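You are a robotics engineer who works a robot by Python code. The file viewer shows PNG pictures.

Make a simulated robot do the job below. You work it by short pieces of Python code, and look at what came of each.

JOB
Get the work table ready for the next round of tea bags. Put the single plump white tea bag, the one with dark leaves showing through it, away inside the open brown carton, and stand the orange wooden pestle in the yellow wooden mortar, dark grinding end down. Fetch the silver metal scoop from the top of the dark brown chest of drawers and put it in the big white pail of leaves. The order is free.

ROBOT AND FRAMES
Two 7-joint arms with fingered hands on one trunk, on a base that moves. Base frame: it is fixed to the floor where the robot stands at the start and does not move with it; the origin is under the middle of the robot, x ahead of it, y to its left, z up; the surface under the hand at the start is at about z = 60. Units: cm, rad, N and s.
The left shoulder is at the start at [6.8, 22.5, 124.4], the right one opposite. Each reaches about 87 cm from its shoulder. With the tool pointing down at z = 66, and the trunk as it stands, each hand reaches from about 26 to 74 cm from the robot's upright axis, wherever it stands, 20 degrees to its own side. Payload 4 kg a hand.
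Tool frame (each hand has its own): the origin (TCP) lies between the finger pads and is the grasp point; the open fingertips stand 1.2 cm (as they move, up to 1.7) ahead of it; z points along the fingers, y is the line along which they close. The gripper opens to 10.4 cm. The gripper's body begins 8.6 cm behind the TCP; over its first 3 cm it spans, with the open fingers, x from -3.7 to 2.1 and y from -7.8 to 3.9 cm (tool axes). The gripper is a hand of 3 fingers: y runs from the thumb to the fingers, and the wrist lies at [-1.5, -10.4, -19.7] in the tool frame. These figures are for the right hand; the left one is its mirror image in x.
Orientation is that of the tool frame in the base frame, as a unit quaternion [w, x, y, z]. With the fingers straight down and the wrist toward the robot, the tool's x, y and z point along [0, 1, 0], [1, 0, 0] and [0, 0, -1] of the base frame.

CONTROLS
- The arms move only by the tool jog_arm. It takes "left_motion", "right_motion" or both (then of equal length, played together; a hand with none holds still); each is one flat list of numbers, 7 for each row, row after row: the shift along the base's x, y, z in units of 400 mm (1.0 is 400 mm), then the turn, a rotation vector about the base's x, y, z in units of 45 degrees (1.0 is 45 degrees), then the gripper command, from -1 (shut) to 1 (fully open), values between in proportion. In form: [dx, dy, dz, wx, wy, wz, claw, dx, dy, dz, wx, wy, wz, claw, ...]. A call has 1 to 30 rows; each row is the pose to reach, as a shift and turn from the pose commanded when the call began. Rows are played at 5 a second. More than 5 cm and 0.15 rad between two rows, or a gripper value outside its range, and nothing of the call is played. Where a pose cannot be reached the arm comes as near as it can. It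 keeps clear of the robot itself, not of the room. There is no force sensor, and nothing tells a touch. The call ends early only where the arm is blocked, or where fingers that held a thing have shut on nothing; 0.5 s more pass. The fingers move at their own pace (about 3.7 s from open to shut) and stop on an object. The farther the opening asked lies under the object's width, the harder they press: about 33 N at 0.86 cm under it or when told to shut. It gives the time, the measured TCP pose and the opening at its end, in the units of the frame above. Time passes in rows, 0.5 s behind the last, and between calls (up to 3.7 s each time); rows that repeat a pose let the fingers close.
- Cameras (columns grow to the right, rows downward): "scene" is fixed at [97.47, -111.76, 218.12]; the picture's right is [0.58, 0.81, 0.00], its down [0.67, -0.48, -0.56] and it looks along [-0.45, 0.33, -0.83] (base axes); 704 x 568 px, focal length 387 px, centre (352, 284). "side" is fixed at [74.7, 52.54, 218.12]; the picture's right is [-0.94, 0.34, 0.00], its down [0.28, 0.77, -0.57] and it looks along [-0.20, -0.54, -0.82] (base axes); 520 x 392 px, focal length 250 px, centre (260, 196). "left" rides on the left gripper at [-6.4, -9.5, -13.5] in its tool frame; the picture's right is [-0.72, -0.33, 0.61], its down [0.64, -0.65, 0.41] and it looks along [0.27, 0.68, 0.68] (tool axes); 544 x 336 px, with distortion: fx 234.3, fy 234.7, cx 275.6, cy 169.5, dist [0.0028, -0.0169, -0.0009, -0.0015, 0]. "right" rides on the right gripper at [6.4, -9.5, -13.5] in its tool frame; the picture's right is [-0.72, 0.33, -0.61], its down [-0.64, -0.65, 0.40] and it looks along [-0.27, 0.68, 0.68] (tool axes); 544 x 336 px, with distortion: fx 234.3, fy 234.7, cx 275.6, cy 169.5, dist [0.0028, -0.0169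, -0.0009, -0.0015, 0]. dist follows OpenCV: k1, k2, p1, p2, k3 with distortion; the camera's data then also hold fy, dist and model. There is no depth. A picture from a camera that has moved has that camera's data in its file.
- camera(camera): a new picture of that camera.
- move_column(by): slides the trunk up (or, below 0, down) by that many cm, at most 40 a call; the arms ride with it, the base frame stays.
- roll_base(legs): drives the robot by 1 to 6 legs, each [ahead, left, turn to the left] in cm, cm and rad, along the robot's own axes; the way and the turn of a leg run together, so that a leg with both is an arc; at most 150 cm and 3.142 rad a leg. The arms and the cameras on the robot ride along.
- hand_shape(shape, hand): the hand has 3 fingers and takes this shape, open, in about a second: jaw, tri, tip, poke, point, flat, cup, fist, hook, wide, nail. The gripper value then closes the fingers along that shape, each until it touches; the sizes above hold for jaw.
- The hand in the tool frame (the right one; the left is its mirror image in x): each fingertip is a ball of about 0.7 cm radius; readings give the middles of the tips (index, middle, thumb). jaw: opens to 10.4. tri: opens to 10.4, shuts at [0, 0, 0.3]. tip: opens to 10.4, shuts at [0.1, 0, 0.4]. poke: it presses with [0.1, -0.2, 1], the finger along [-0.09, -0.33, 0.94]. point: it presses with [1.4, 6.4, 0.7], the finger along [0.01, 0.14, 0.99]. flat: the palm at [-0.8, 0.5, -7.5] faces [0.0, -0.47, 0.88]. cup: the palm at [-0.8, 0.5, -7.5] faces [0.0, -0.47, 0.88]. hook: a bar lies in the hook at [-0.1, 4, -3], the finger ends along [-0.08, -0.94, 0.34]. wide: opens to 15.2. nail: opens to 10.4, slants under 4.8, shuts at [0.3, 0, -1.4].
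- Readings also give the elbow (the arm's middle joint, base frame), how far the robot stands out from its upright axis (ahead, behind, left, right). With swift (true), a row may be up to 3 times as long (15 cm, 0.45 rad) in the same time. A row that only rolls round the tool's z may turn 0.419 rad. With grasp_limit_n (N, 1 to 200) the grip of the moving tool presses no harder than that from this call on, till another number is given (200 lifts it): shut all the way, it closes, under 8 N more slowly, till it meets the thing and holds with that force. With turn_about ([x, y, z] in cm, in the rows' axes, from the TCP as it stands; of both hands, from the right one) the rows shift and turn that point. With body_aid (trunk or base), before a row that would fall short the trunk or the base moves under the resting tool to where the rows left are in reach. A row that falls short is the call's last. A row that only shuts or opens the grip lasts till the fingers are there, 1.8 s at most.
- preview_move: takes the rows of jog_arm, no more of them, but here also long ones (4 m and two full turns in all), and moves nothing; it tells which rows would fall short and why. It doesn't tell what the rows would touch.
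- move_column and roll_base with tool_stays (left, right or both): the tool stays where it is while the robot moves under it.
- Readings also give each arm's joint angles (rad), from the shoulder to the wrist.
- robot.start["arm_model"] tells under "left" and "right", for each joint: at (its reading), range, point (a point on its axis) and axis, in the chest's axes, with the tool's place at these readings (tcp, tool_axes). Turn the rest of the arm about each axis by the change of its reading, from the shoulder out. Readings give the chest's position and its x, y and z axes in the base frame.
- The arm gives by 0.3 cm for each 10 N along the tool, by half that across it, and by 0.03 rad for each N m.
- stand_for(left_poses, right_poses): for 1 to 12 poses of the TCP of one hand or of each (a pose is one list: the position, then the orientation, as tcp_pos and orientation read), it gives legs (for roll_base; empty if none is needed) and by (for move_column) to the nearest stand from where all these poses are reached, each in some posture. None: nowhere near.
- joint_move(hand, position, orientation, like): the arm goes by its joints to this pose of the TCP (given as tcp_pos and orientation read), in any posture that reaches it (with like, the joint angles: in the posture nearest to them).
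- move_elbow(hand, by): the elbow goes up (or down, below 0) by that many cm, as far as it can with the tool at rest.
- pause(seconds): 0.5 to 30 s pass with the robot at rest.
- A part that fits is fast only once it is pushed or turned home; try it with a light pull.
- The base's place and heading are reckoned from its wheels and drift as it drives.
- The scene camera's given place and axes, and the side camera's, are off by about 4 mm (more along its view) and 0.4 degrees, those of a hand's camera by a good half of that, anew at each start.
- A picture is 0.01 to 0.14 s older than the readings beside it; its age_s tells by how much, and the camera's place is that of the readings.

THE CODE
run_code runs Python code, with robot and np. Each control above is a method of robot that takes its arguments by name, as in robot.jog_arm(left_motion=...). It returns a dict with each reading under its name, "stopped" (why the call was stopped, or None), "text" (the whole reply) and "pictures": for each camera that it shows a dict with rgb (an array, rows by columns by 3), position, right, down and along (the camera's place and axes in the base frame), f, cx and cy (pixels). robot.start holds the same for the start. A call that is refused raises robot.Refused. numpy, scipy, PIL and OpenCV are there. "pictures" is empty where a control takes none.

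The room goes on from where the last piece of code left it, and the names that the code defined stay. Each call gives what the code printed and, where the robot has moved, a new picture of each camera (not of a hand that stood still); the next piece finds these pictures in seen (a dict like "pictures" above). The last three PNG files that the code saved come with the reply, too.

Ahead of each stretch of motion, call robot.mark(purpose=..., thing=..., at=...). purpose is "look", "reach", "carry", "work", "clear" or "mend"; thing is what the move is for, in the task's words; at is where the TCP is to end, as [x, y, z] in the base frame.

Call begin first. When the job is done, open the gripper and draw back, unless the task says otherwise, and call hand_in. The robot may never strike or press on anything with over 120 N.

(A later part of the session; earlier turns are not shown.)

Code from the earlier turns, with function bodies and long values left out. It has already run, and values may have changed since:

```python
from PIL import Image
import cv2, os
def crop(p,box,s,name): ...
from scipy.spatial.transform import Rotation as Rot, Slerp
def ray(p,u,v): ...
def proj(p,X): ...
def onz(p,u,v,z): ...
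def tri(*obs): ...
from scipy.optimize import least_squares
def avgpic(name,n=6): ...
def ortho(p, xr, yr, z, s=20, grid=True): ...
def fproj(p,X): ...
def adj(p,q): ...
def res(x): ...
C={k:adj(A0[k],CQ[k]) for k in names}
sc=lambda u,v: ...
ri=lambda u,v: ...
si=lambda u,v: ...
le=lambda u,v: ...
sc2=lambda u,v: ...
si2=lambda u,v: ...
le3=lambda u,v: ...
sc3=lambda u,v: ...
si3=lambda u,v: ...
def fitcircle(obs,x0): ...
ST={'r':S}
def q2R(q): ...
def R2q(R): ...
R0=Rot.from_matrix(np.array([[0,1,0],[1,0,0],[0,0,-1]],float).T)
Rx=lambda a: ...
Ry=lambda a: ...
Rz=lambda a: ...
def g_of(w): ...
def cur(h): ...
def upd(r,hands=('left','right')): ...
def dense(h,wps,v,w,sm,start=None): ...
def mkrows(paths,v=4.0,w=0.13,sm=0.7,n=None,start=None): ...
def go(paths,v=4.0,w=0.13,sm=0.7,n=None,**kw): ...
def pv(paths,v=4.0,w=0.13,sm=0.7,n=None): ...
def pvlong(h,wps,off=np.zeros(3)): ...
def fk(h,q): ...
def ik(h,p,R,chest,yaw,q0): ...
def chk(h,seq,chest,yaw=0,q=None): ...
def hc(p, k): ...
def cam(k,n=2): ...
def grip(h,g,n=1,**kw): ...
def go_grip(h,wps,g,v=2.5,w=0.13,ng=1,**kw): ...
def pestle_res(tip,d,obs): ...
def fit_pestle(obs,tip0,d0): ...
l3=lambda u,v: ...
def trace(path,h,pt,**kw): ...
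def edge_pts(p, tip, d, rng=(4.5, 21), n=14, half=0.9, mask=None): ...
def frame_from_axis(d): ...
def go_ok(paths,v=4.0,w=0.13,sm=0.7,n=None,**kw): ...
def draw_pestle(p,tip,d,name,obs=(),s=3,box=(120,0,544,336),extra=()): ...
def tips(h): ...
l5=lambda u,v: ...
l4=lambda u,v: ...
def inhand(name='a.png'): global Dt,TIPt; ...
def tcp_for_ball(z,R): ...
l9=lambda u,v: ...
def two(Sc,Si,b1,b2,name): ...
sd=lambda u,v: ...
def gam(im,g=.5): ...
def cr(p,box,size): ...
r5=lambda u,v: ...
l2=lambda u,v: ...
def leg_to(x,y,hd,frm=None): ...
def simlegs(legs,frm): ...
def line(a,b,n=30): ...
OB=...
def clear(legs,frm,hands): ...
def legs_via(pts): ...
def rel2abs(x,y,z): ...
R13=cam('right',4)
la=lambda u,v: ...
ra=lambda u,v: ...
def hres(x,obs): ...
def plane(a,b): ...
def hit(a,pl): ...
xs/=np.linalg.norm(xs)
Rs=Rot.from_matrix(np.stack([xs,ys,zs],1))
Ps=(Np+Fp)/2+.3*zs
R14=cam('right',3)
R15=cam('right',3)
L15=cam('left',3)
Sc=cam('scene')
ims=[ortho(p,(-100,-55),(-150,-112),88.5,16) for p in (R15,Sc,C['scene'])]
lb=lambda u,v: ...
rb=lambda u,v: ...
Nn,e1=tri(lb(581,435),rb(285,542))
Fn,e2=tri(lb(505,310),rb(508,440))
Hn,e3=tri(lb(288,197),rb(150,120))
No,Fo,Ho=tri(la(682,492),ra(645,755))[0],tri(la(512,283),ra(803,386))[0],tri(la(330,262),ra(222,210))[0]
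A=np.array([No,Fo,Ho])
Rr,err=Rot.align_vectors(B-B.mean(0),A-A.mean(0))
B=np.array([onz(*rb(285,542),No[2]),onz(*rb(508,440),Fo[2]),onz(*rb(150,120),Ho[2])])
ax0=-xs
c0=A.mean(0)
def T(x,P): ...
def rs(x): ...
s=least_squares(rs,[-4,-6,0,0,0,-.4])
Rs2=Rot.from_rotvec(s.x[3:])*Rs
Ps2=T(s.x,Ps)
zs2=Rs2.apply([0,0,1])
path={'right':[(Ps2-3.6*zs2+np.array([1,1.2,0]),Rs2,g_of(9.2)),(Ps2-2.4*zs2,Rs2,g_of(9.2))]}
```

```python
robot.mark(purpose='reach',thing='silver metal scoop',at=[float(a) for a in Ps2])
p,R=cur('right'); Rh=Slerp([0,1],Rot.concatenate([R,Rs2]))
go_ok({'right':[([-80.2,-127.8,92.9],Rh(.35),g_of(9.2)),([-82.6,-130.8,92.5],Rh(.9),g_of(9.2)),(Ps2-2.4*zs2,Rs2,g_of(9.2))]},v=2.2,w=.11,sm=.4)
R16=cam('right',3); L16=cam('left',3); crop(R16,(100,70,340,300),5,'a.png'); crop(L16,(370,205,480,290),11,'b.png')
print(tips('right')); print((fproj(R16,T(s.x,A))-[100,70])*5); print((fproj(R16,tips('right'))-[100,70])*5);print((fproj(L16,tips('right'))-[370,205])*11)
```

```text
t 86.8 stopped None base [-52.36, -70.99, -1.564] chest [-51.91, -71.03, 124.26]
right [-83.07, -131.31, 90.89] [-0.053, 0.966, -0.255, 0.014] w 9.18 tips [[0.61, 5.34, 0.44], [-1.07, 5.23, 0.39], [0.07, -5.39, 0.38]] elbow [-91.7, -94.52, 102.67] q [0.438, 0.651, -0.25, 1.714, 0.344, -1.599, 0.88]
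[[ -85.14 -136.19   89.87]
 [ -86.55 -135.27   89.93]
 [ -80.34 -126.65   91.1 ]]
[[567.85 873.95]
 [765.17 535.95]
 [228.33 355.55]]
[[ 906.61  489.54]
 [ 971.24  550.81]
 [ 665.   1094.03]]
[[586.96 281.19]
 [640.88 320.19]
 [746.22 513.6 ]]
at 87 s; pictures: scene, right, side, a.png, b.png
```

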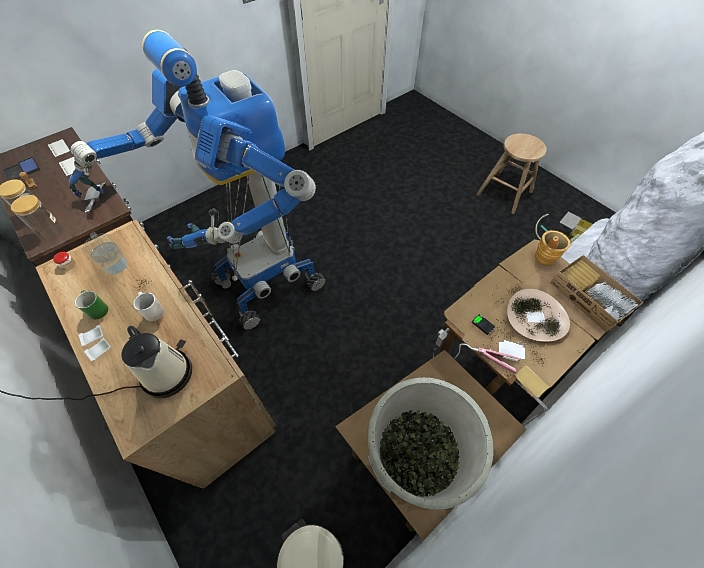

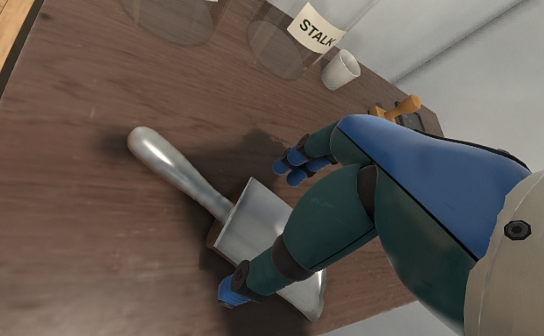

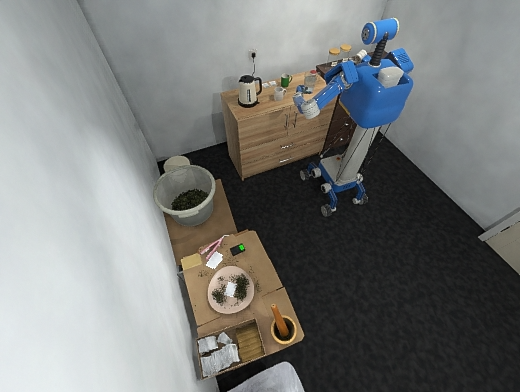

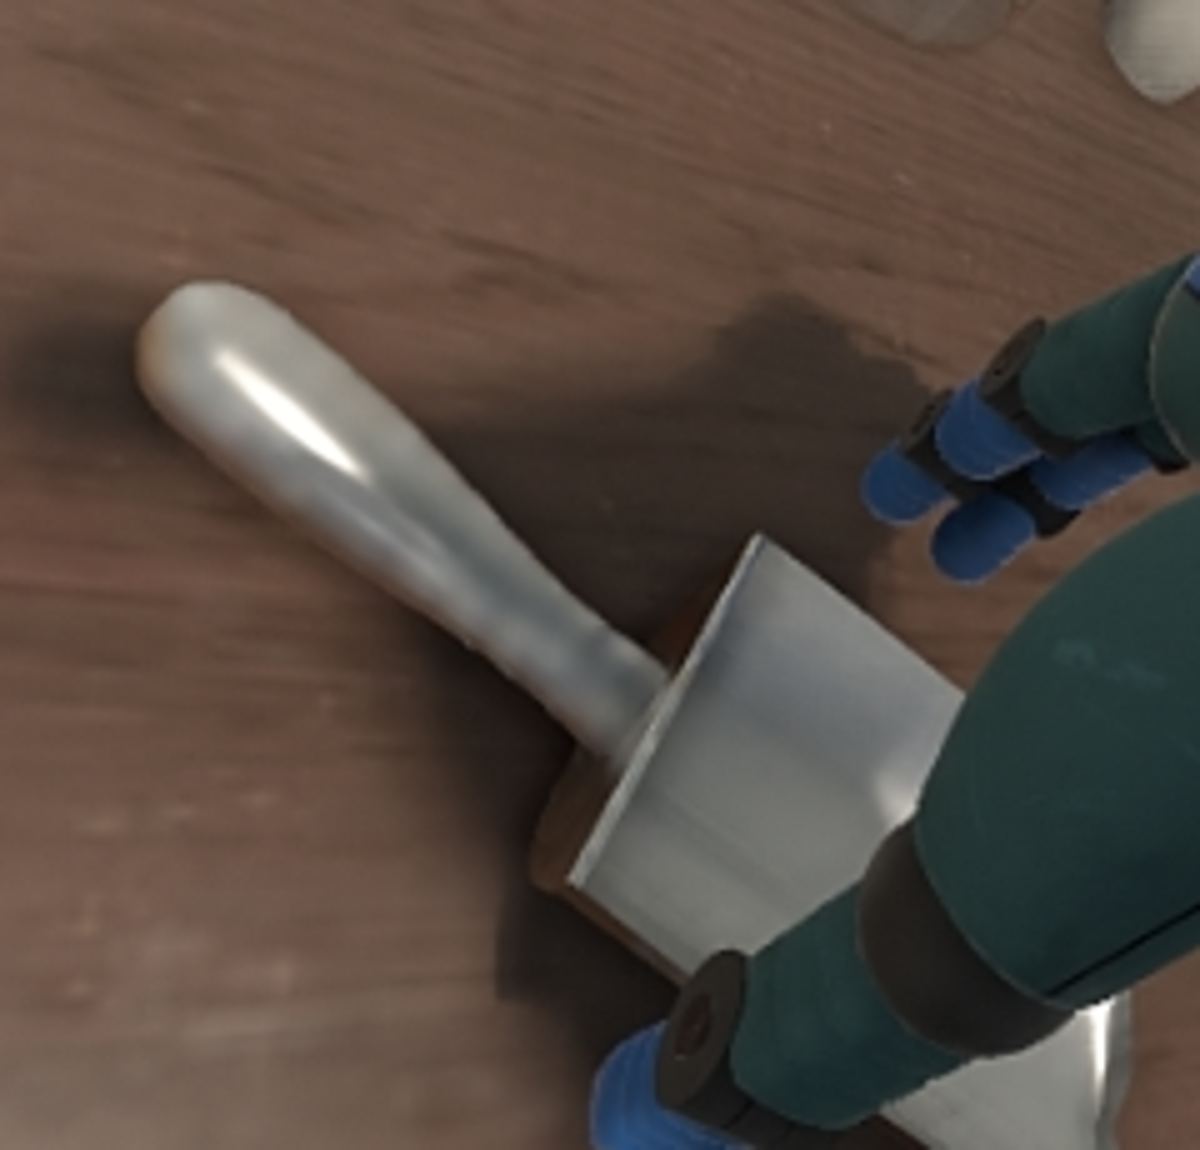

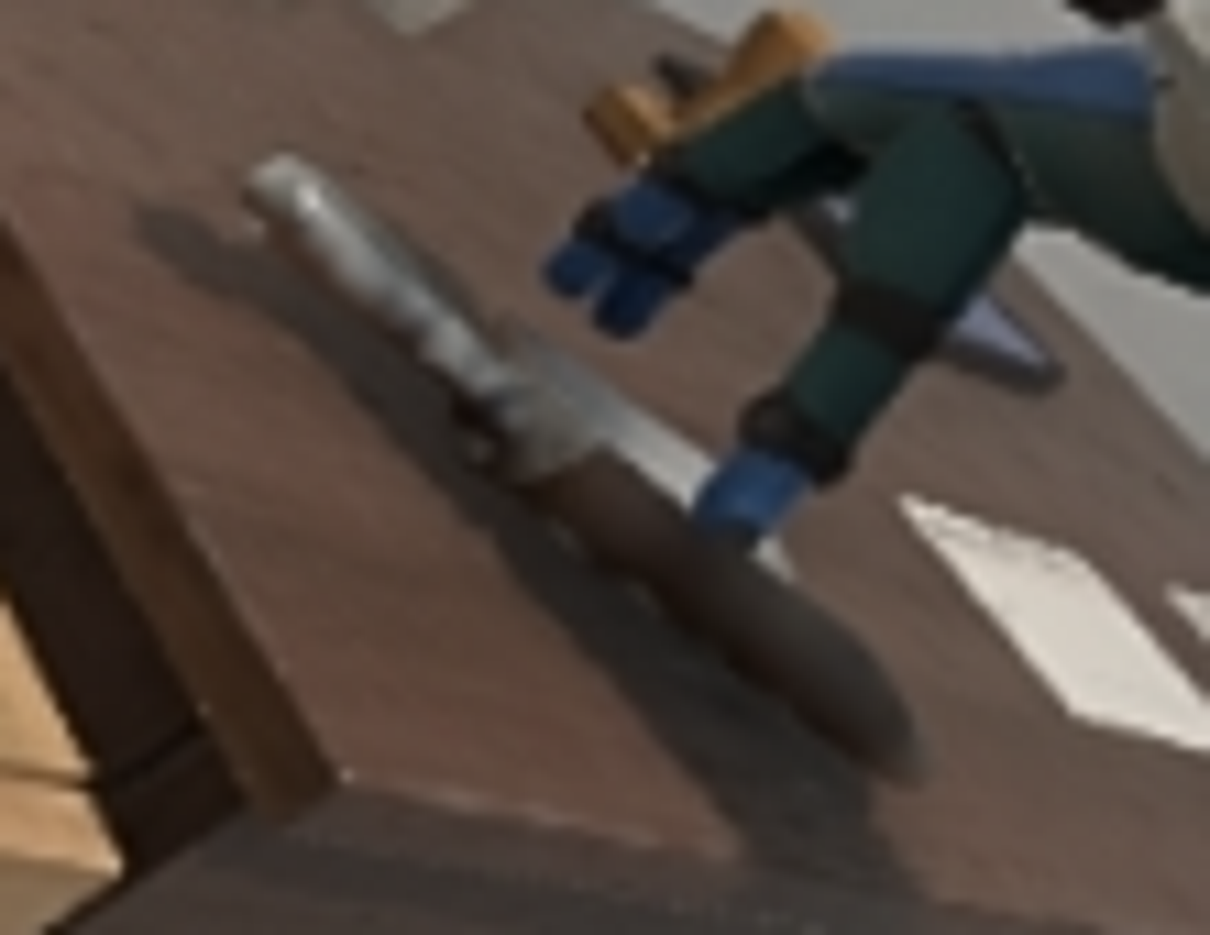

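```python
rc=lambda u,v:(R16,100+u/5,70+v/5); lc=lambda u,v:(L16,370+u/11,205+v/11)
p,R=cur('right')
for nm_,ob in(('N',[rc(567,881),lc(603,443),rb(285,542)]),('N2',[rc(567,881),rb(285,542)]),('N3',[rc(567,881),lc(603,443)]),('F',[rc(758,531),lc(505,310)]),('H',[rc(212,357),lc(290,197),rb(150,120)])):
    X,e=tri(*ob); print(nm_,X,e,'tool',R.inv().apply(X-p))
X=hit(rc(758,531),plane(rb(508,440),rb(524,467))); print('F by rim line',X,R.inv().apply(X-p))
X=hit(rc(686,978),plane(lc(603,443),lc(800,590))); print('near rim',X,R.inv().apply(X-p))
X=hit(rc(965,694),plane(lc(505,310),lc(710,460))); print('far rim',X,R.inv().apply(X-p))
```

```text
N [ -79.48 -129.19   89.61] [0.02 0.21 0.21] tool [ 2.08 -3.45  1.67]
N2 [ -79.69 -129.22   89.18] [0.06 0.06] tool [ 1.9  -3.28  2.08]
N3 [ -79.38 -129.26   89.7 ] [0.1 0.1] tool [ 2.2  -3.46  1.58]
F [ -82.87 -135.48   88.39] [0.1 0.1] tool [2.23 3.78 2.1 ]
H [ -74.13 -136.01   88.67] [0.06 0.1  0.1 ] tool [10.1  -0.09  2.24]
F by rim line [ -82.44 -135.     89.24] [2.37 3.06 1.33]
near rim [ -81.2  -127.97   89.8 ] [-0.02 -3.68  1.5 ]
far rim [ -87.48 -133.01   88.44] [-2.99  3.91  2.04]
at 87 s; pictures: none, as the robot has not moved
```

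```python
p,R=cur('right'); Pt=p+R.apply([0.1,0.1,2.2])
robot.mark(purpose='reach',thing='silver metal scoop',at=[float(a) for a in Pt])
r=go_grip('right',[(Pt,R,g_of(8.8))],-1.0,v=1.6,grasp_limit_n=10)
R17=cam('right',2); L17=cam('left',3); crop(R17,(100,60,340,320),4,'a.png'); crop(L17,(370,205,480,290),9,'b.png')
```

```text
t 89.7 stopped None base [-52.36, -70.99, -1.564] chest [-51.92, -71.05, 124.26]
right [-82.88, -131.31, 88.65] [-0.053, 0.966, -0.255, 0.014] w 6.29 tips [[0.6, 3.63, 0.42], [-1.08, 3.83, 0.46], [0.0, -4.13, 0.34]] elbow [-91.36, -94.15, 101.91] q [0.414, 0.634, -0.267, 1.686, 0.318, -1.548, 0.887]
at 90 s; pictures: scene, right, side, a.png, b.png
```

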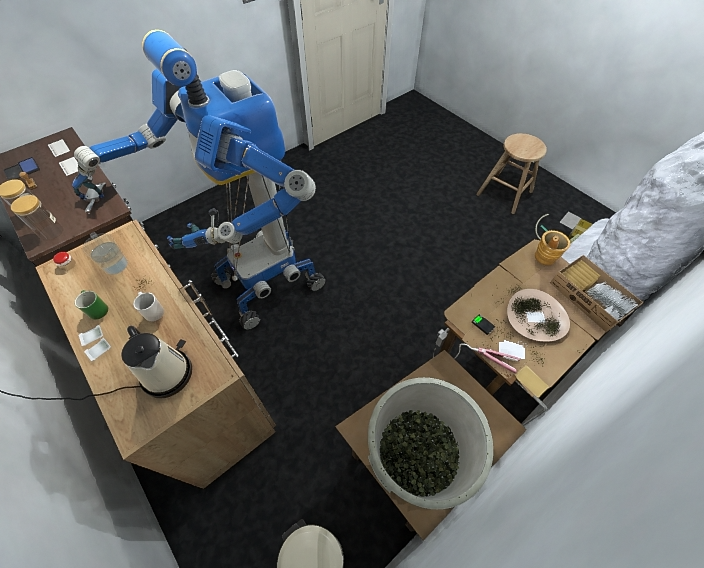

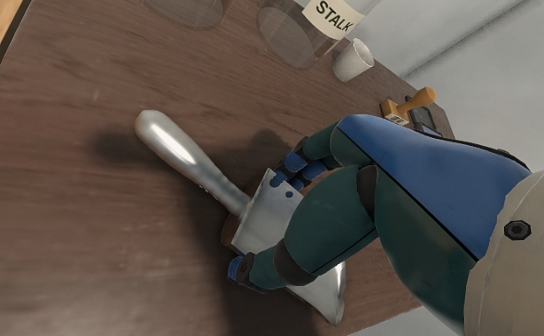

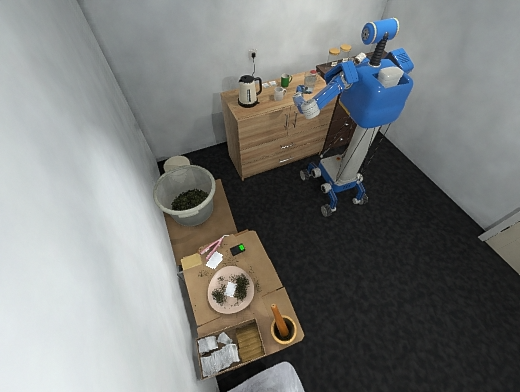

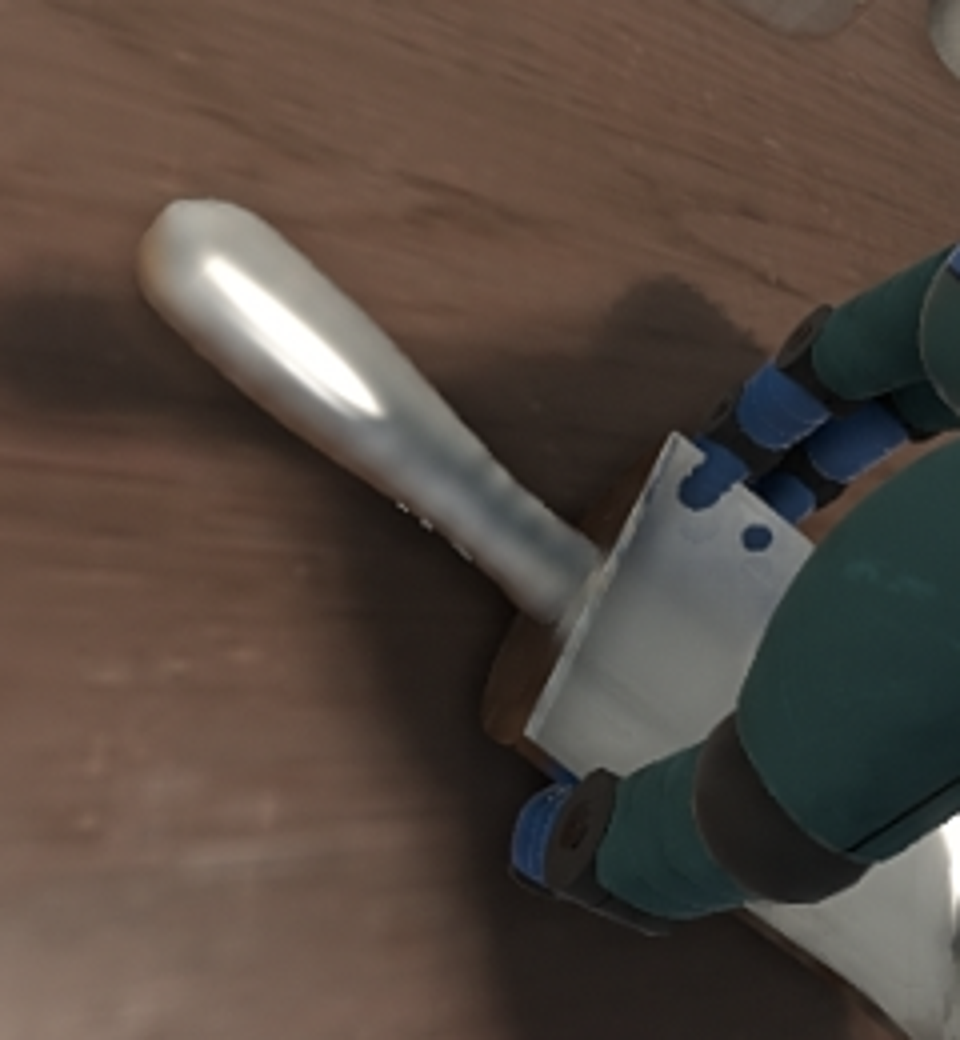

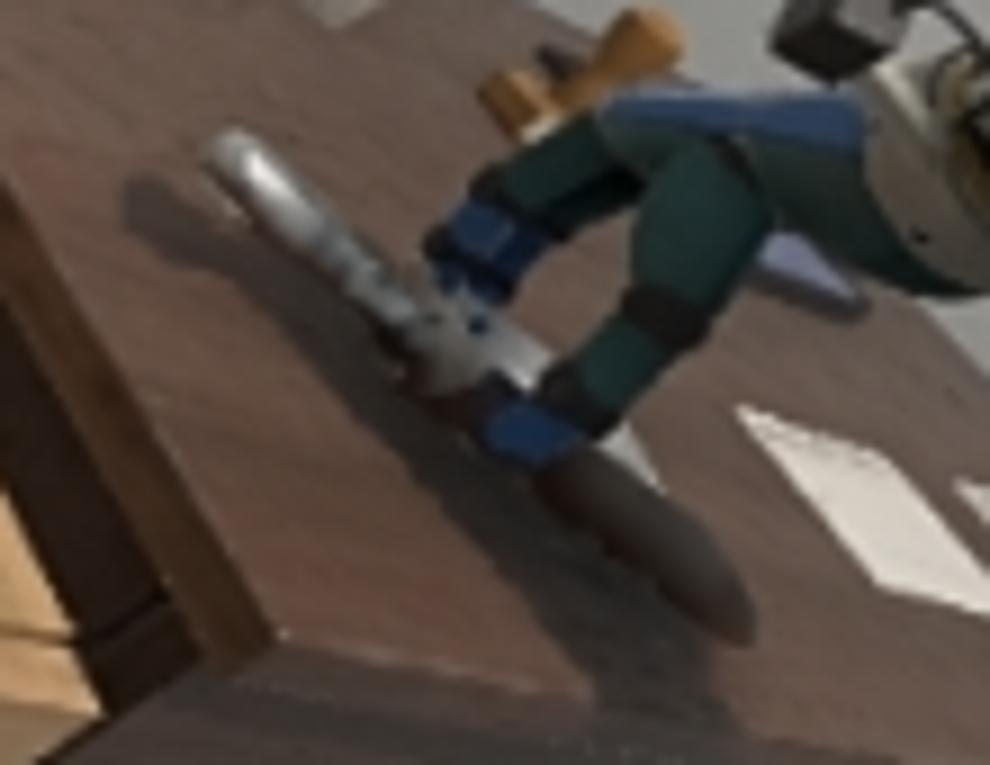

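```python
robot.mark(purpose='carry',thing='silver metal scoop',at=[89,-70,50.5])
p,R=cur('right')
go_ok({'right':[(p+[0,0,5],R,-1),([-80,-123,98],R,-1)]},v=2.5)
R18=cam('right',2); crop(R18,(100,60,340,320),4,'a.png')
OB['side']=np.vstack([line([-150,-122],[34,-110.5],60),line([34,-110.5],[37,-160])])
for pts in ([(-38,-48,-50),(20,-57,30)],[(-30,-48,-25),(20,-57,30)]):
    LG=legs_via(pts); clear(LG,ST['r']['robot x, y, heading'],[(58,-18),(50,-38),(20,-48),(43,31)])
```

```text
t 91.8 stopped None base [-52.36, -70.99, -1.564] chest [-51.92, -71.01, 124.26]
right [-80.05, -122.82, 97.99] [-0.053, 0.966, -0.255, 0.014] w 6.27 tips [[0.6, 3.63, 0.42], [-1.08, 3.83, 0.46], [0.0, -4.13, 0.34]] elbow [-93.58, -92.69, 102.54] q [0.365, 0.695, -0.187, 2.122, 0.4, -1.915, 0.979]
[[-16.96  21.85   0.69]
 [ 63.73   1.31   1.4 ]] {'legR': 15.2, 'legL': 62.1, 'stand': 1.2, 'side': 13.8}
[-48. -67. -82.] [ -58. -127.] [ -79. -122.] [-93. -94.] [ -11. -105.]
[-45. -63. -74.] [ -46. -124.] [ -67. -122.] [-85. -96.] [ -3. -96.]
[-42. -58. -66.] [ -34. -119.] [ -56. -120.] [-77. -96.] [  4. -85.]
[-40. -53. -58.] [ -24. -112.] [ -45. -116.] [-70. -96.] [ 10. -73.]
[-38. -48. -50.] [ -15. -104.] [ -35. -111.] [-62. -94.] [ 13. -61.]
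[-28. -56. -34.] [  10. -104.] [  -8. -116.] [ -39. -107.] [ 25. -55.]
[-17. -62. -18.] [ 33. -97.] [  19. -113.] [ -13. -113.] [ 34. -45.]
[ -4. -64.  -2.] [ 53. -84.] [  44. -103.] [  14. -112.] [ 40. -34.]
[  8. -62.  14.] [ 69. -65.] [ 66. -87.] [  39. -104.] [ 43. -22.]
[ 20. -57.  30.] [ 79. -44.] [ 82. -65.] [ 61. -89.] [42. -9.]
[[ -7.67  32.95   1.13]
 [ 51.52 -11.61   0.96]] {'legR': 15.2, 'legL': 62.1, 'stand': 1.2, 'side': 12.0}
[-46. -69. -77.] [ -50. -129.] [ -71. -126.] [-88. -99.] [  -6. -103.]
[-40. -65. -64.] [ -31. -125.] [ -52. -127.] [ -75. -104.] [  6. -90.]
[-36. -60. -51.] [ -13. -117.] [ -34. -123.] [ -60. -106.] [ 16. -74.]
[-32. -54. -38.] [   3. -104.] [ -16. -115.] [ -46. -105.] [ 21. -56.]
[-30. -48. -25.] [ 15. -89.] [  -1. -104.] [ -32. -100.] [ 22. -38.]
[-21. -54. -14.] [ 31. -85.] [  18. -103.] [ -13. -105.] [ 28. -34.]
[-11. -57.  -3.] [ 46. -78.] [ 37. -98.] [   6. -106.] [ 33. -29.]
[ -1. -59.   8.] [ 59. -69.] [ 54. -90.] [  26. -104.] [ 37. -23.]
[ 10. -59.  19.] [ 70. -57.] [ 69. -79.] [ 44. -98.] [ 40. -16.]
[ 20. -57.  30.] [ 79. -44.] [ 82. -65.] [ 61. -89.] [42. -9.]
at 92 s; pictures: scene, right, side, a.png
```

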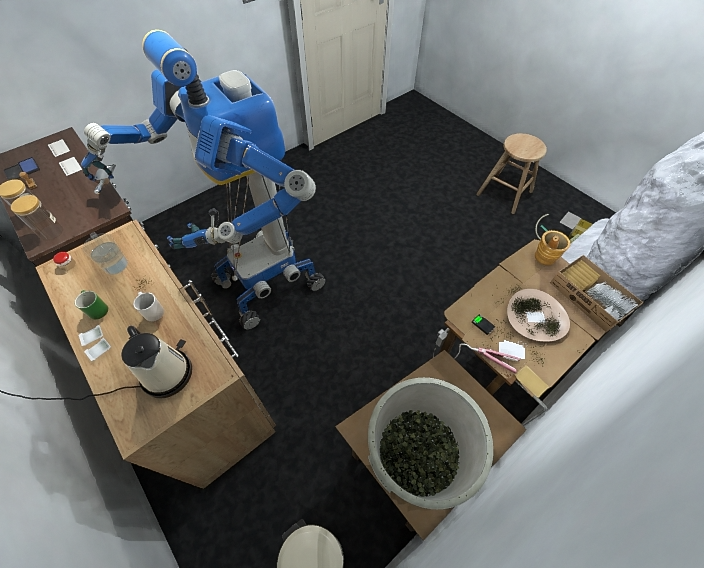

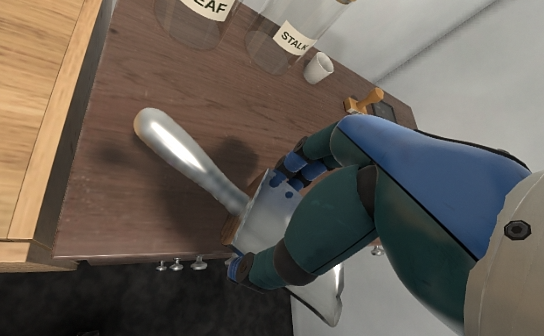

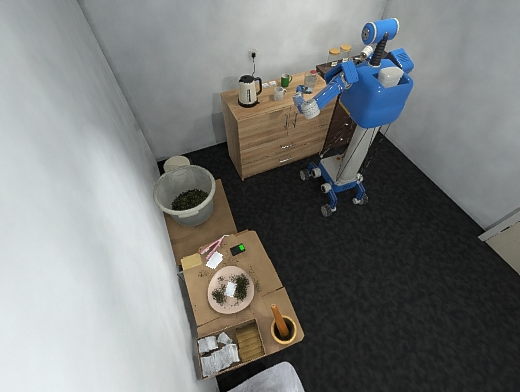

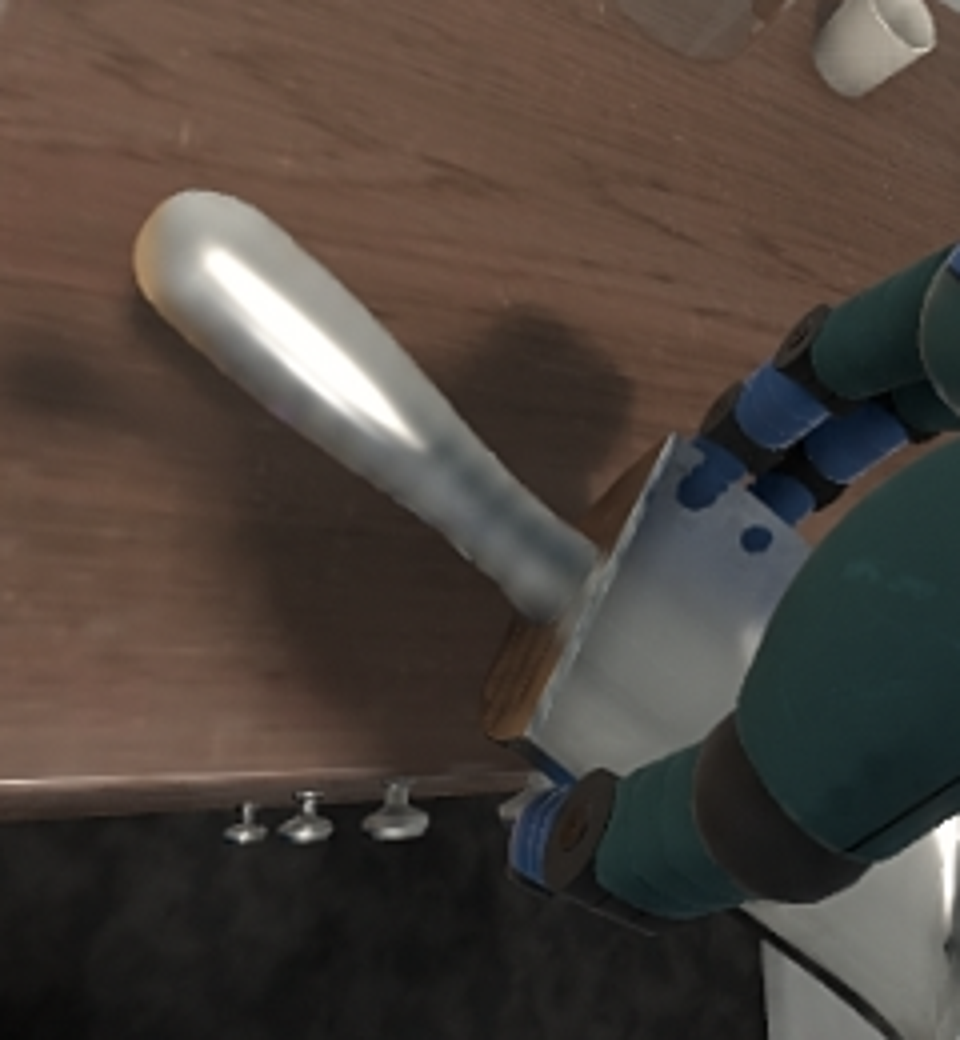

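```python
LG=legs_via([(-38,-42,-40),(19,-58,30)]); clear(LG,ST['r']['robot x, y, heading'],[(58,-18),(50,-38),(20,-48),(43,31)])
Rn=cam('right',1); dif=np.abs(Rn['rgb'].astype(int)-R18['rgb'])[110:260,135:300].mean(); print('dif',dif); assert dif<5
robot.mark(purpose='carry',thing='silver metal scoop',at=[89,-70,50.5])
upd(robot.roll_base(legs=LG))
R19=cam('right',2);L19=cam('left',2);Sc=cam('scene');Si=cam('side')
crop(R19,(0,0,544,336),2,'a.png'); two(Sc,Si,(300,300,550,550),(140,140,290,290),'c.png')
```

```text
[[-20.76  26.14   0.87]
 [ 61.96 -11.68   1.22]] {'legR': 16.6, 'legL': 63.4, 'stand': 2.1, 'side': 14.0}
[-48. -66. -80.] [ -55. -127.] [ -76. -122.] [-91. -95.] [  -9. -103.]
[-44. -61. -70.] [ -40. -122.] [ -62. -121.] [-82. -96.] [  0. -91.]
[-41. -55. -60.] [ -27. -114.] [ -48. -117.] [-72. -96.] [  8. -77.]
[-39. -49. -50.] [ -15. -105.] [ -36. -111.] [-63. -95.] [ 13. -62.]
[-38. -42. -40.] [ -5. -93.] [ -24. -103.] [-54. -92.] [ 15. -46.]
[-29. -51. -26.] [ 15. -92.] [  -1. -107.] [ -32. -103.] [ 23. -42.]
[-18. -57. -12.] [ 35. -87.] [  23. -104.] [  -8. -108.] [ 31. -36.]
[ -6. -60.   2.] [ 53. -76.] [ 45. -97.] [  16. -108.] [ 36. -28.]
[  7. -61.  16.] [ 67. -62.] [ 65. -83.] [  39. -101.] [ 40. -19.]
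[ 19. -58.  30.] [ 78. -45.] [ 81. -66.] [ 60. -90.] [ 41. -10.]
dif 0.810020202020202
t 98.0 stopped None base [18.91, -56.65, 0.538] chest [19.18, -56.27, 124.17]
left [35.23, -13.44, 102.6] [0.55, 0.3, 0.747, -0.222] w 7.76 tips [[-0.61, 4.62, 0.36], [1.12, 4.51, 0.43], [0.02, -4.7, 0.33]] elbow [-14.29, -16.96, 120.21] q [-0.939, 1.218, 0.281, 2.272, -0.138, 0.333, 2.498]
right [77.96, -54.37, 97.92] [-0.041, 0.701, 0.711, -0.039] w 6.13 tips [[0.6, 3.63, 0.42], [-1.08, 3.83, 0.46], [0.0, -4.13, 0.34]] elbow [58.28, -81.53, 102.4] q [0.365, 0.695, -0.183, 2.119, 0.405, -1.913, 0.977]
at 98 s; pictures: scene, right, left, side, a.png, c.png
```

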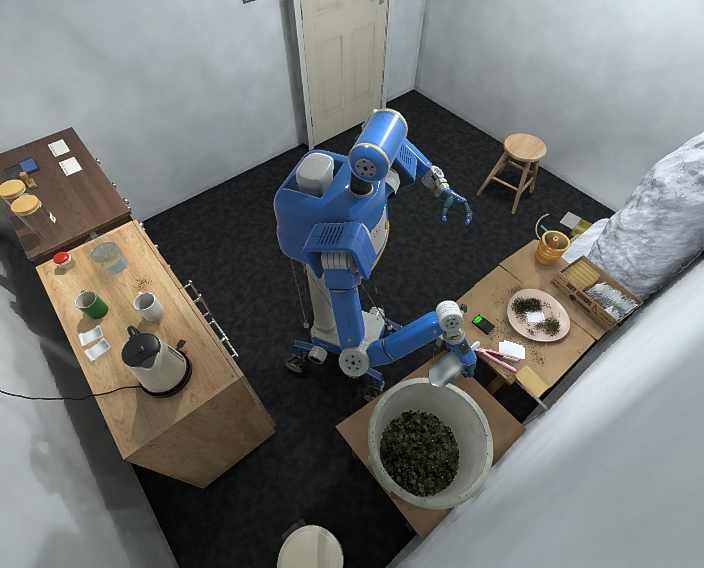

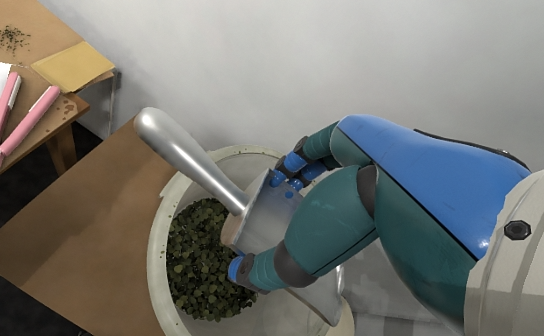

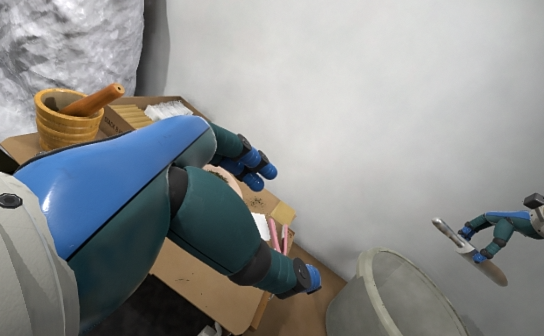

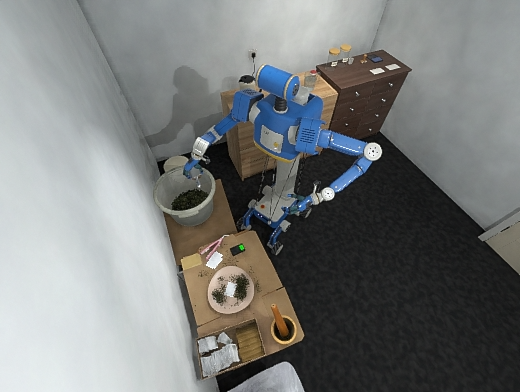

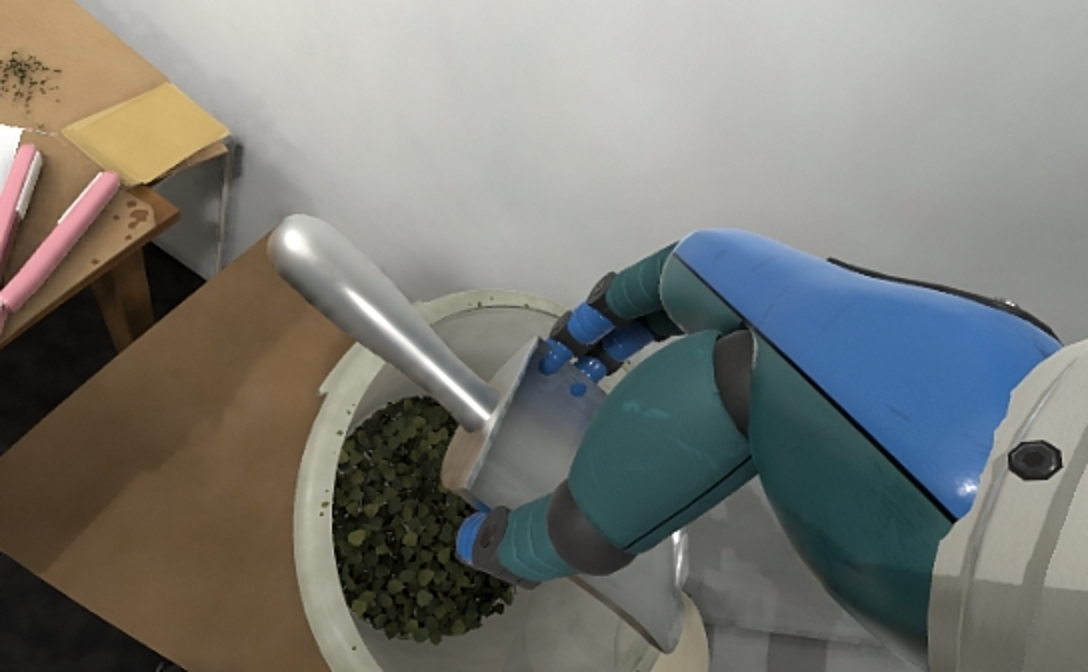

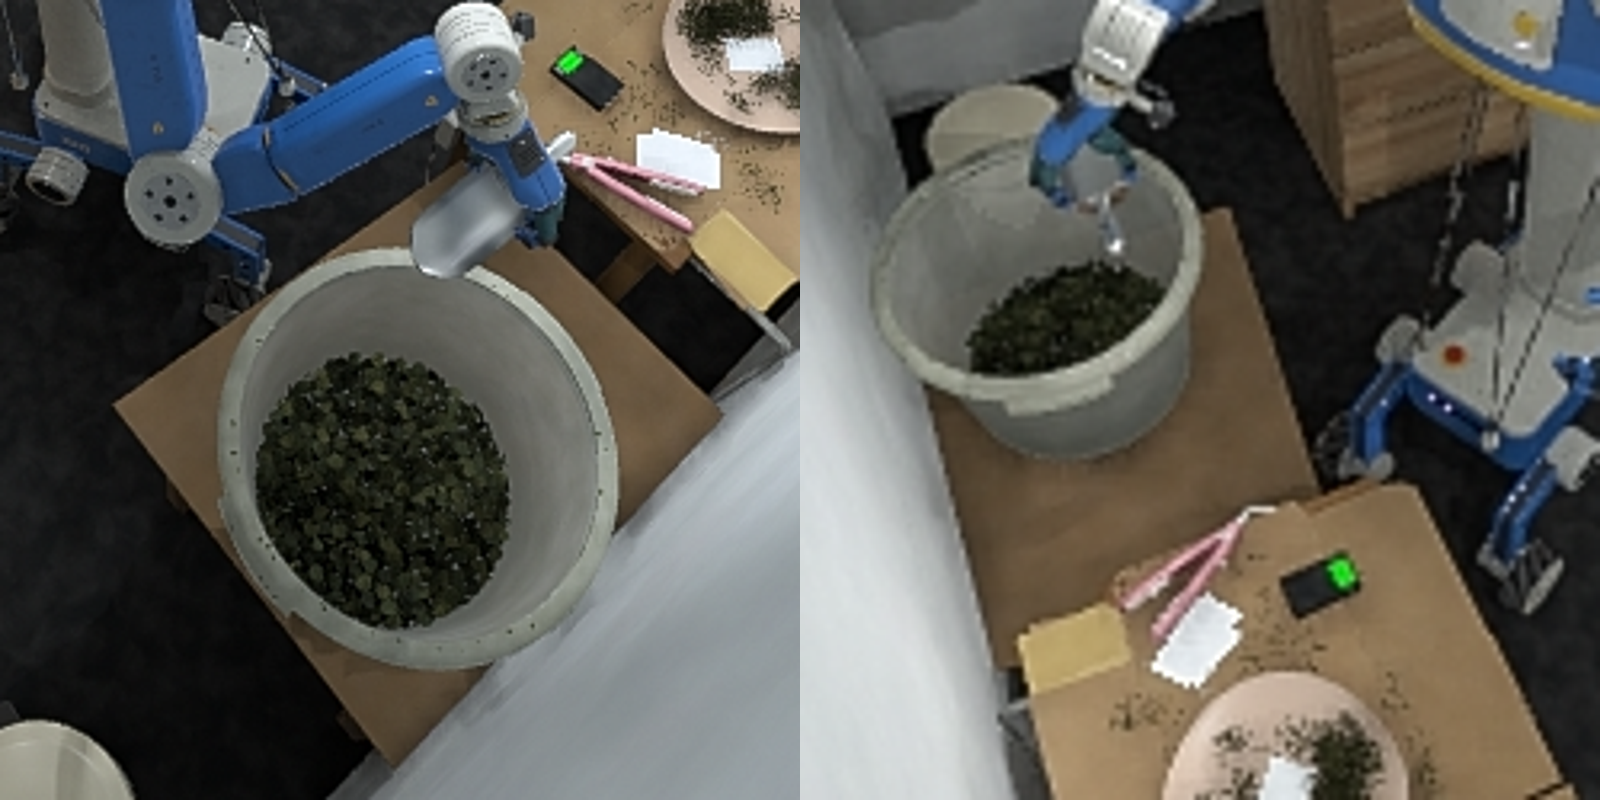

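```python
rd=lambda u,v:(R19,u/2,v/2)
rimo=[rd(*q) for q in[(450,317),(495,307),(550,313),(385,365),(352,420),(334,490),(333,560),(350,630),(372,668)]]
P=np.array([onz(*o,70.2) for o in rimo]); c=least_squares(lambda x:np.linalg.norm(P[:,:2]-x[:2],axis=1)-x[2],[88,-70,20]); print('rim at z70.2',c.x,np.abs(c.fun).max())
print('rim 2 views',fitcircle(rimo+[(L19,u,v) for u,v in[(373,258),(385,251),(410,262),(440,292),(462,325),(375,285),(392,320)]],[88,-70,70,20]))
P=np.array([onz(*rd(*q),46.) for q in[(365,418),(420,396),(385,632),(435,642),(480,626),(512,598)]]); c=least_squares(lambda x:np.linalg.norm(P[:,:2]-x[:2],axis=1)-x[2],[88,-70,16]); print('leaves at z46',c.x,np.abs(c.fun).max())
print('envelope corner',onz(*rd(62,131),60.35))
Rf=Ry(12)*R0
print(Rf.apply([0,0,1]))
for cz in(108,111):
    chk('right',[([88,-69,76],Rf),([91,-69,60],Rf),([91,-69,50],Rf)],[19.18,-56.27,cz],30.8)
```

```text
rim at z70.2 [ 88.87 -70.82  21.08] 0.09196744659647038
rim 2 views (array([ 88.68, -69.24,  70.64,  19.92]), np.float64(0.7143949197354154))
leaves at z46 [ 88.47 -69.78  16.51] 0.32583067254714493
envelope corner [ 91.23 -13.47  60.35]
[-0.21  0.   -0.98]
[ 88 -69  76] err 0.00 [ 0.21  0.83  0.08  1.72  0.6  -1.58  0.62] elbow [ 56.41 -87.66  87.96] wrist [ 81.88 -70.51  97.47]
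[ 91 -69  60] err 0.00 [ 0.24  0.68 -0.06  1.28  0.47 -1.16  0.52] elbow [ 55.62 -83.42  84.62] wrist [ 84.88 -70.51  81.47]
[ 91 -69  50] err 0.00 [ 0.33  0.57 -0.11  0.9   0.43 -0.86  0.45] elbow [ 56.34 -79.11  83.49] wrist [ 84.87 -70.51  71.47]
[ 88 -69  76] err 0.00 [ 0.19  0.82  0.04  1.69  0.58 -1.51  0.62] elbow [ 55.66 -87.65  90.26] wrist [ 81.88 -70.51  97.47]
[ 91 -69  60] err 0.00 [ 0.26  0.65 -0.09  1.19  0.46 -1.08  0.51] elbow [ 55.64 -82.55  87.23] wrist [ 84.87 -70.51  81.47]
[ 91 -69  50] err 0.00 [ 0.39  0.53 -0.14  0.71  0.44 -0.74  0.41] elbow [ 57.37 -77.02  86.76] wrist [ 84.87 -70.51  71.47]
at 98 s; pictures: none, as the robot has not moved
```

```python
robot.mark(purpose='carry',thing='silver metal scoop',at=[90.5,-69.5,50.5])
upd(robot.move_column(by=-13),['right'])
R20=cam('right',2)
go_ok({'right':[([86.5,-67,79],Ry(9)*R0,-1),([90,-69.5,70],Rf,-1),([90.5,-69.5,57],Rf,-1)]},v=3.2)
R21=cam('right',3);Sc=cam('scene');Si=cam('side')
crop(R21,(0,0,544,336),2,'a.png'); two(Sc,Si,(300,300,550,550),(140,140,290,290),'c.png')
# leaf height by plane sweep between the hand view and the start scene view
def gray(im): return cv2.cvtColor(im,cv2.COLOR_RGB2GRAY).astype(np.float32)
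for z in np.arange(44,52.1,1):
    a=cv2.GaussianBlur(gray(ortho(R21,(79,89),(-68,-58),z,6,False)),(0,0),1.2); out=[]
    for ref in (C['scene'],R19,R20):
        b=gray(ortho(ref,(76,92),(-71,-55),z,6,False))
        m=cv2.matchTemplate(b,a,cv2.TM_CCOEFF_NORMED); k=np.unravel_index(m.argmax(),m.shape); out.append((round(float(m.max()),2),((18-np.array(k))/6).round(1).tolist()))
    print(z,out)
```

```text
t 100.2 stopped None base [18.91, -56.65, 0.538] chest [19.07, -56.29, 111.25]
right [77.86, -54.4, 84.96] [-0.041, 0.701, 0.711, -0.039] w 6.13 tips [[0.6, 3.63, 0.42], [-1.08, 3.83, 0.46], [0.0, -4.13, 0.34]] elbow [58.57, -81.44, 89.56] q [0.365, 0.695, -0.183, 2.119, 0.407, -1.913, 0.977]
t 104.3 stopped None base [18.91, -56.65, 0.538] chest [19.11, -56.32, 111.25]
right [90.76, -69.35, 57.18] [-0.073, 0.704, 0.703, -0.074] w 6.15 tips [[0.6, 3.63, 0.42], [-1.08, 3.83, 0.46], [0.1, -4.11, 0.31]] elbow [55.24, -81.82, 87.02] q [0.26, 0.625, -0.103, 1.103, 0.443, -0.988, 0.497]
44.0 [(0.59, [-0.2, 0.0]), (0.68, [0.3, -0.3]), (0.19, [-2.3, 2.5])]
45.0 [(0.61, [0.0, -0.3]), (0.72, [0.2, -0.2]), (0.19, [-2.7, 2.7])]
46.0 [(0.6, [0.0, -0.7]), (0.73, [0.0, 0.0]), (0.2, [-2.8, 3.0])]
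47.0 [(0.57, [0.2, -0.8]), (0.72, [-0.2, 0.3]), (0.2, [-3.0, 3.0])]
48.0 [(0.52, [0.2, -1.2]), (0.69, [-0.3, 0.5]), (0.18, [-3.0, 3.0])]
49.0 [(0.45, [0.2, -1.3]), (0.64, [-0.7, 0.7]), (0.15, [-3.0, 3.0])]
50.0 [(0.37, [0.2, -1.7]), (0.56, [-0.8, 0.8]), (0.11, [-3.0, 3.0])]
51.0 [(0.32, [-0.2, -1.7]), (0.4, [-0.8, 1.0]), (0.13, [3.0, -3.0])]
52.0 [(0.3, [-0.3, -2.0]), (0.34, [-1.0, 1.0]), (0.16, [3.0, -2.7])]
at 104 s; pictures: scene, right, left, side, a.png, c.png
```

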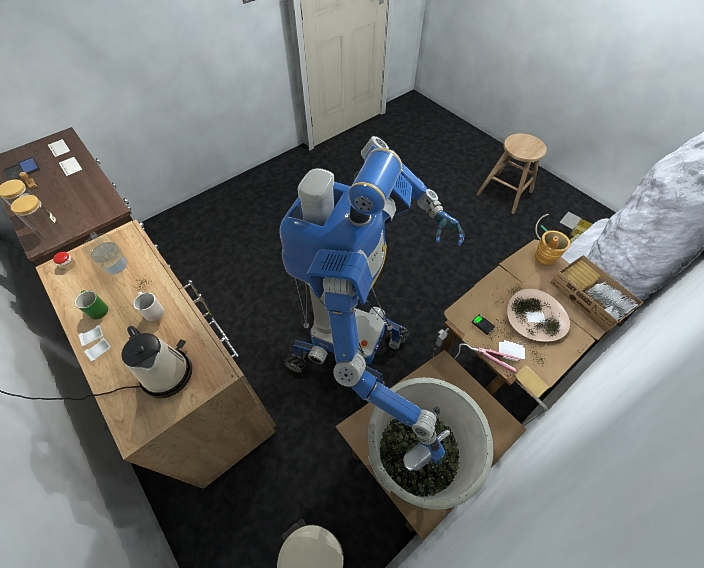

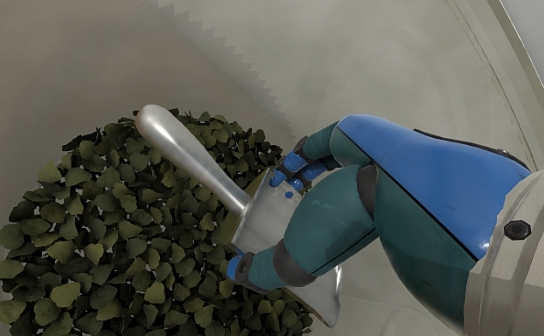

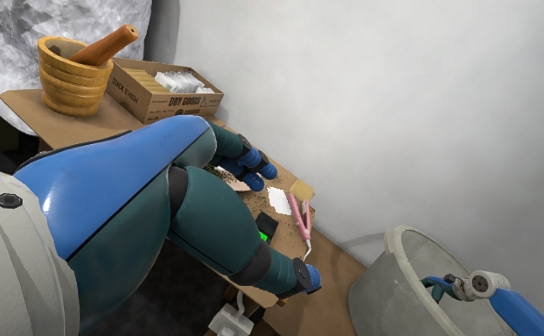

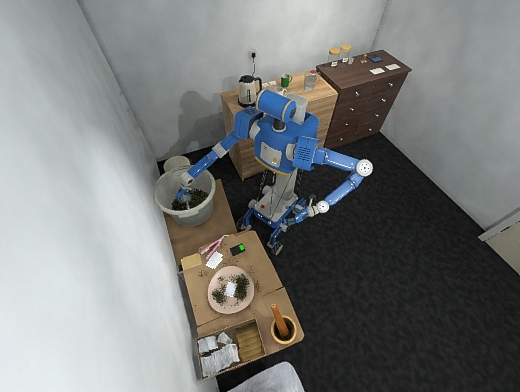

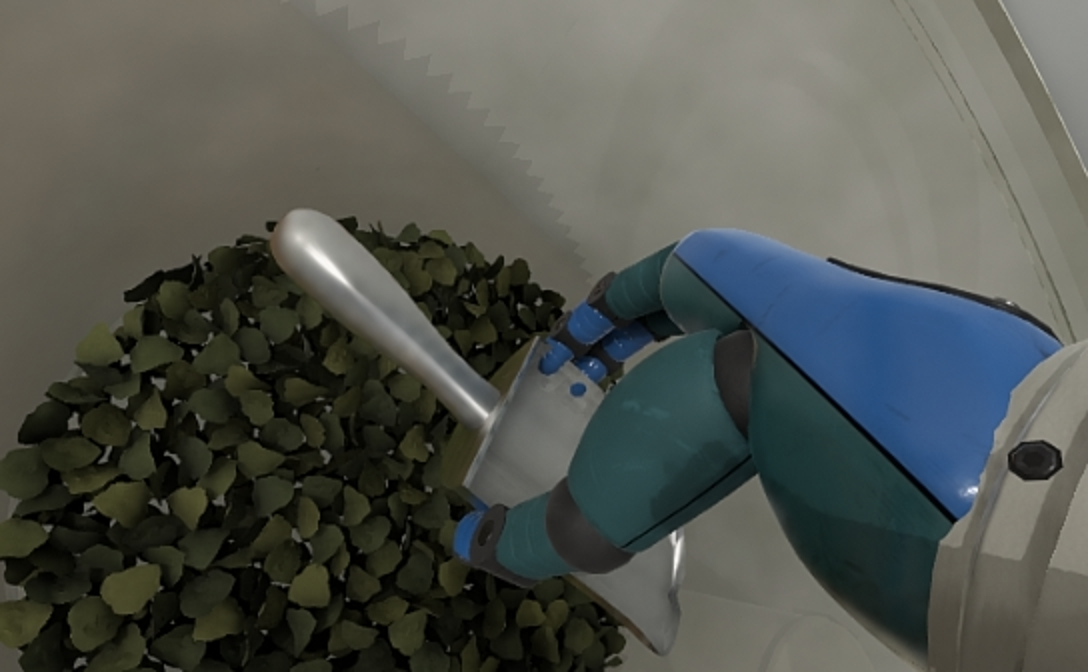

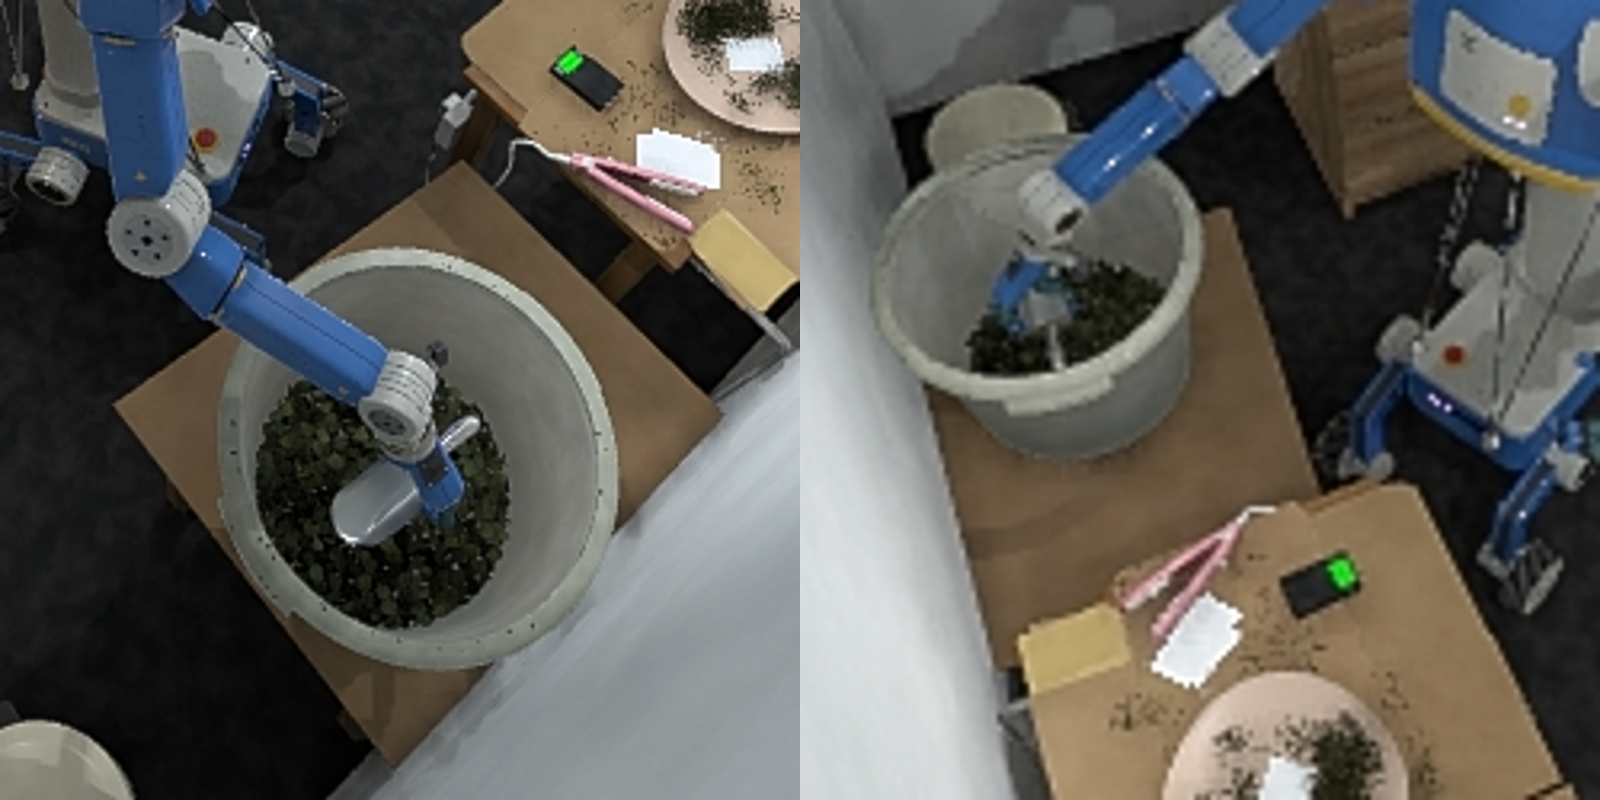

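```python
robot.mark(purpose='carry',thing='silver metal scoop',at=[89.7,-69.5,48.7])
go_ok({'right':[([89.7,-69.5,48.7],Ry(10)*R0,-1)]},v=1.8)
R22=cam('right',2);L22=cam('left',2);Sc=cam('scene');Si=cam('side')
crop(R22,(0,0,544,336),2,'a.png'); two(Sc,Si,(300,300,550,550),(140,140,290,290),'c.png')
```

```text
t 106.1 stopped None base [18.91, -56.65, 0.538] chest [19.11, -56.31, 111.25]
right [89.49, -69.6, 48.43] [-0.064, 0.704, 0.704, -0.062] w 6.08 tips [[0.6, 3.63, 0.42], [-1.08, 3.83, 0.46], [-0.08, -4.1, 0.32]] elbow [55.55, -77.96, 85.84] q [0.319, 0.522, -0.134, 0.766, 0.405, -0.686, 0.447]
at 107 s; pictures: scene, right, side, a.png, c.png
```

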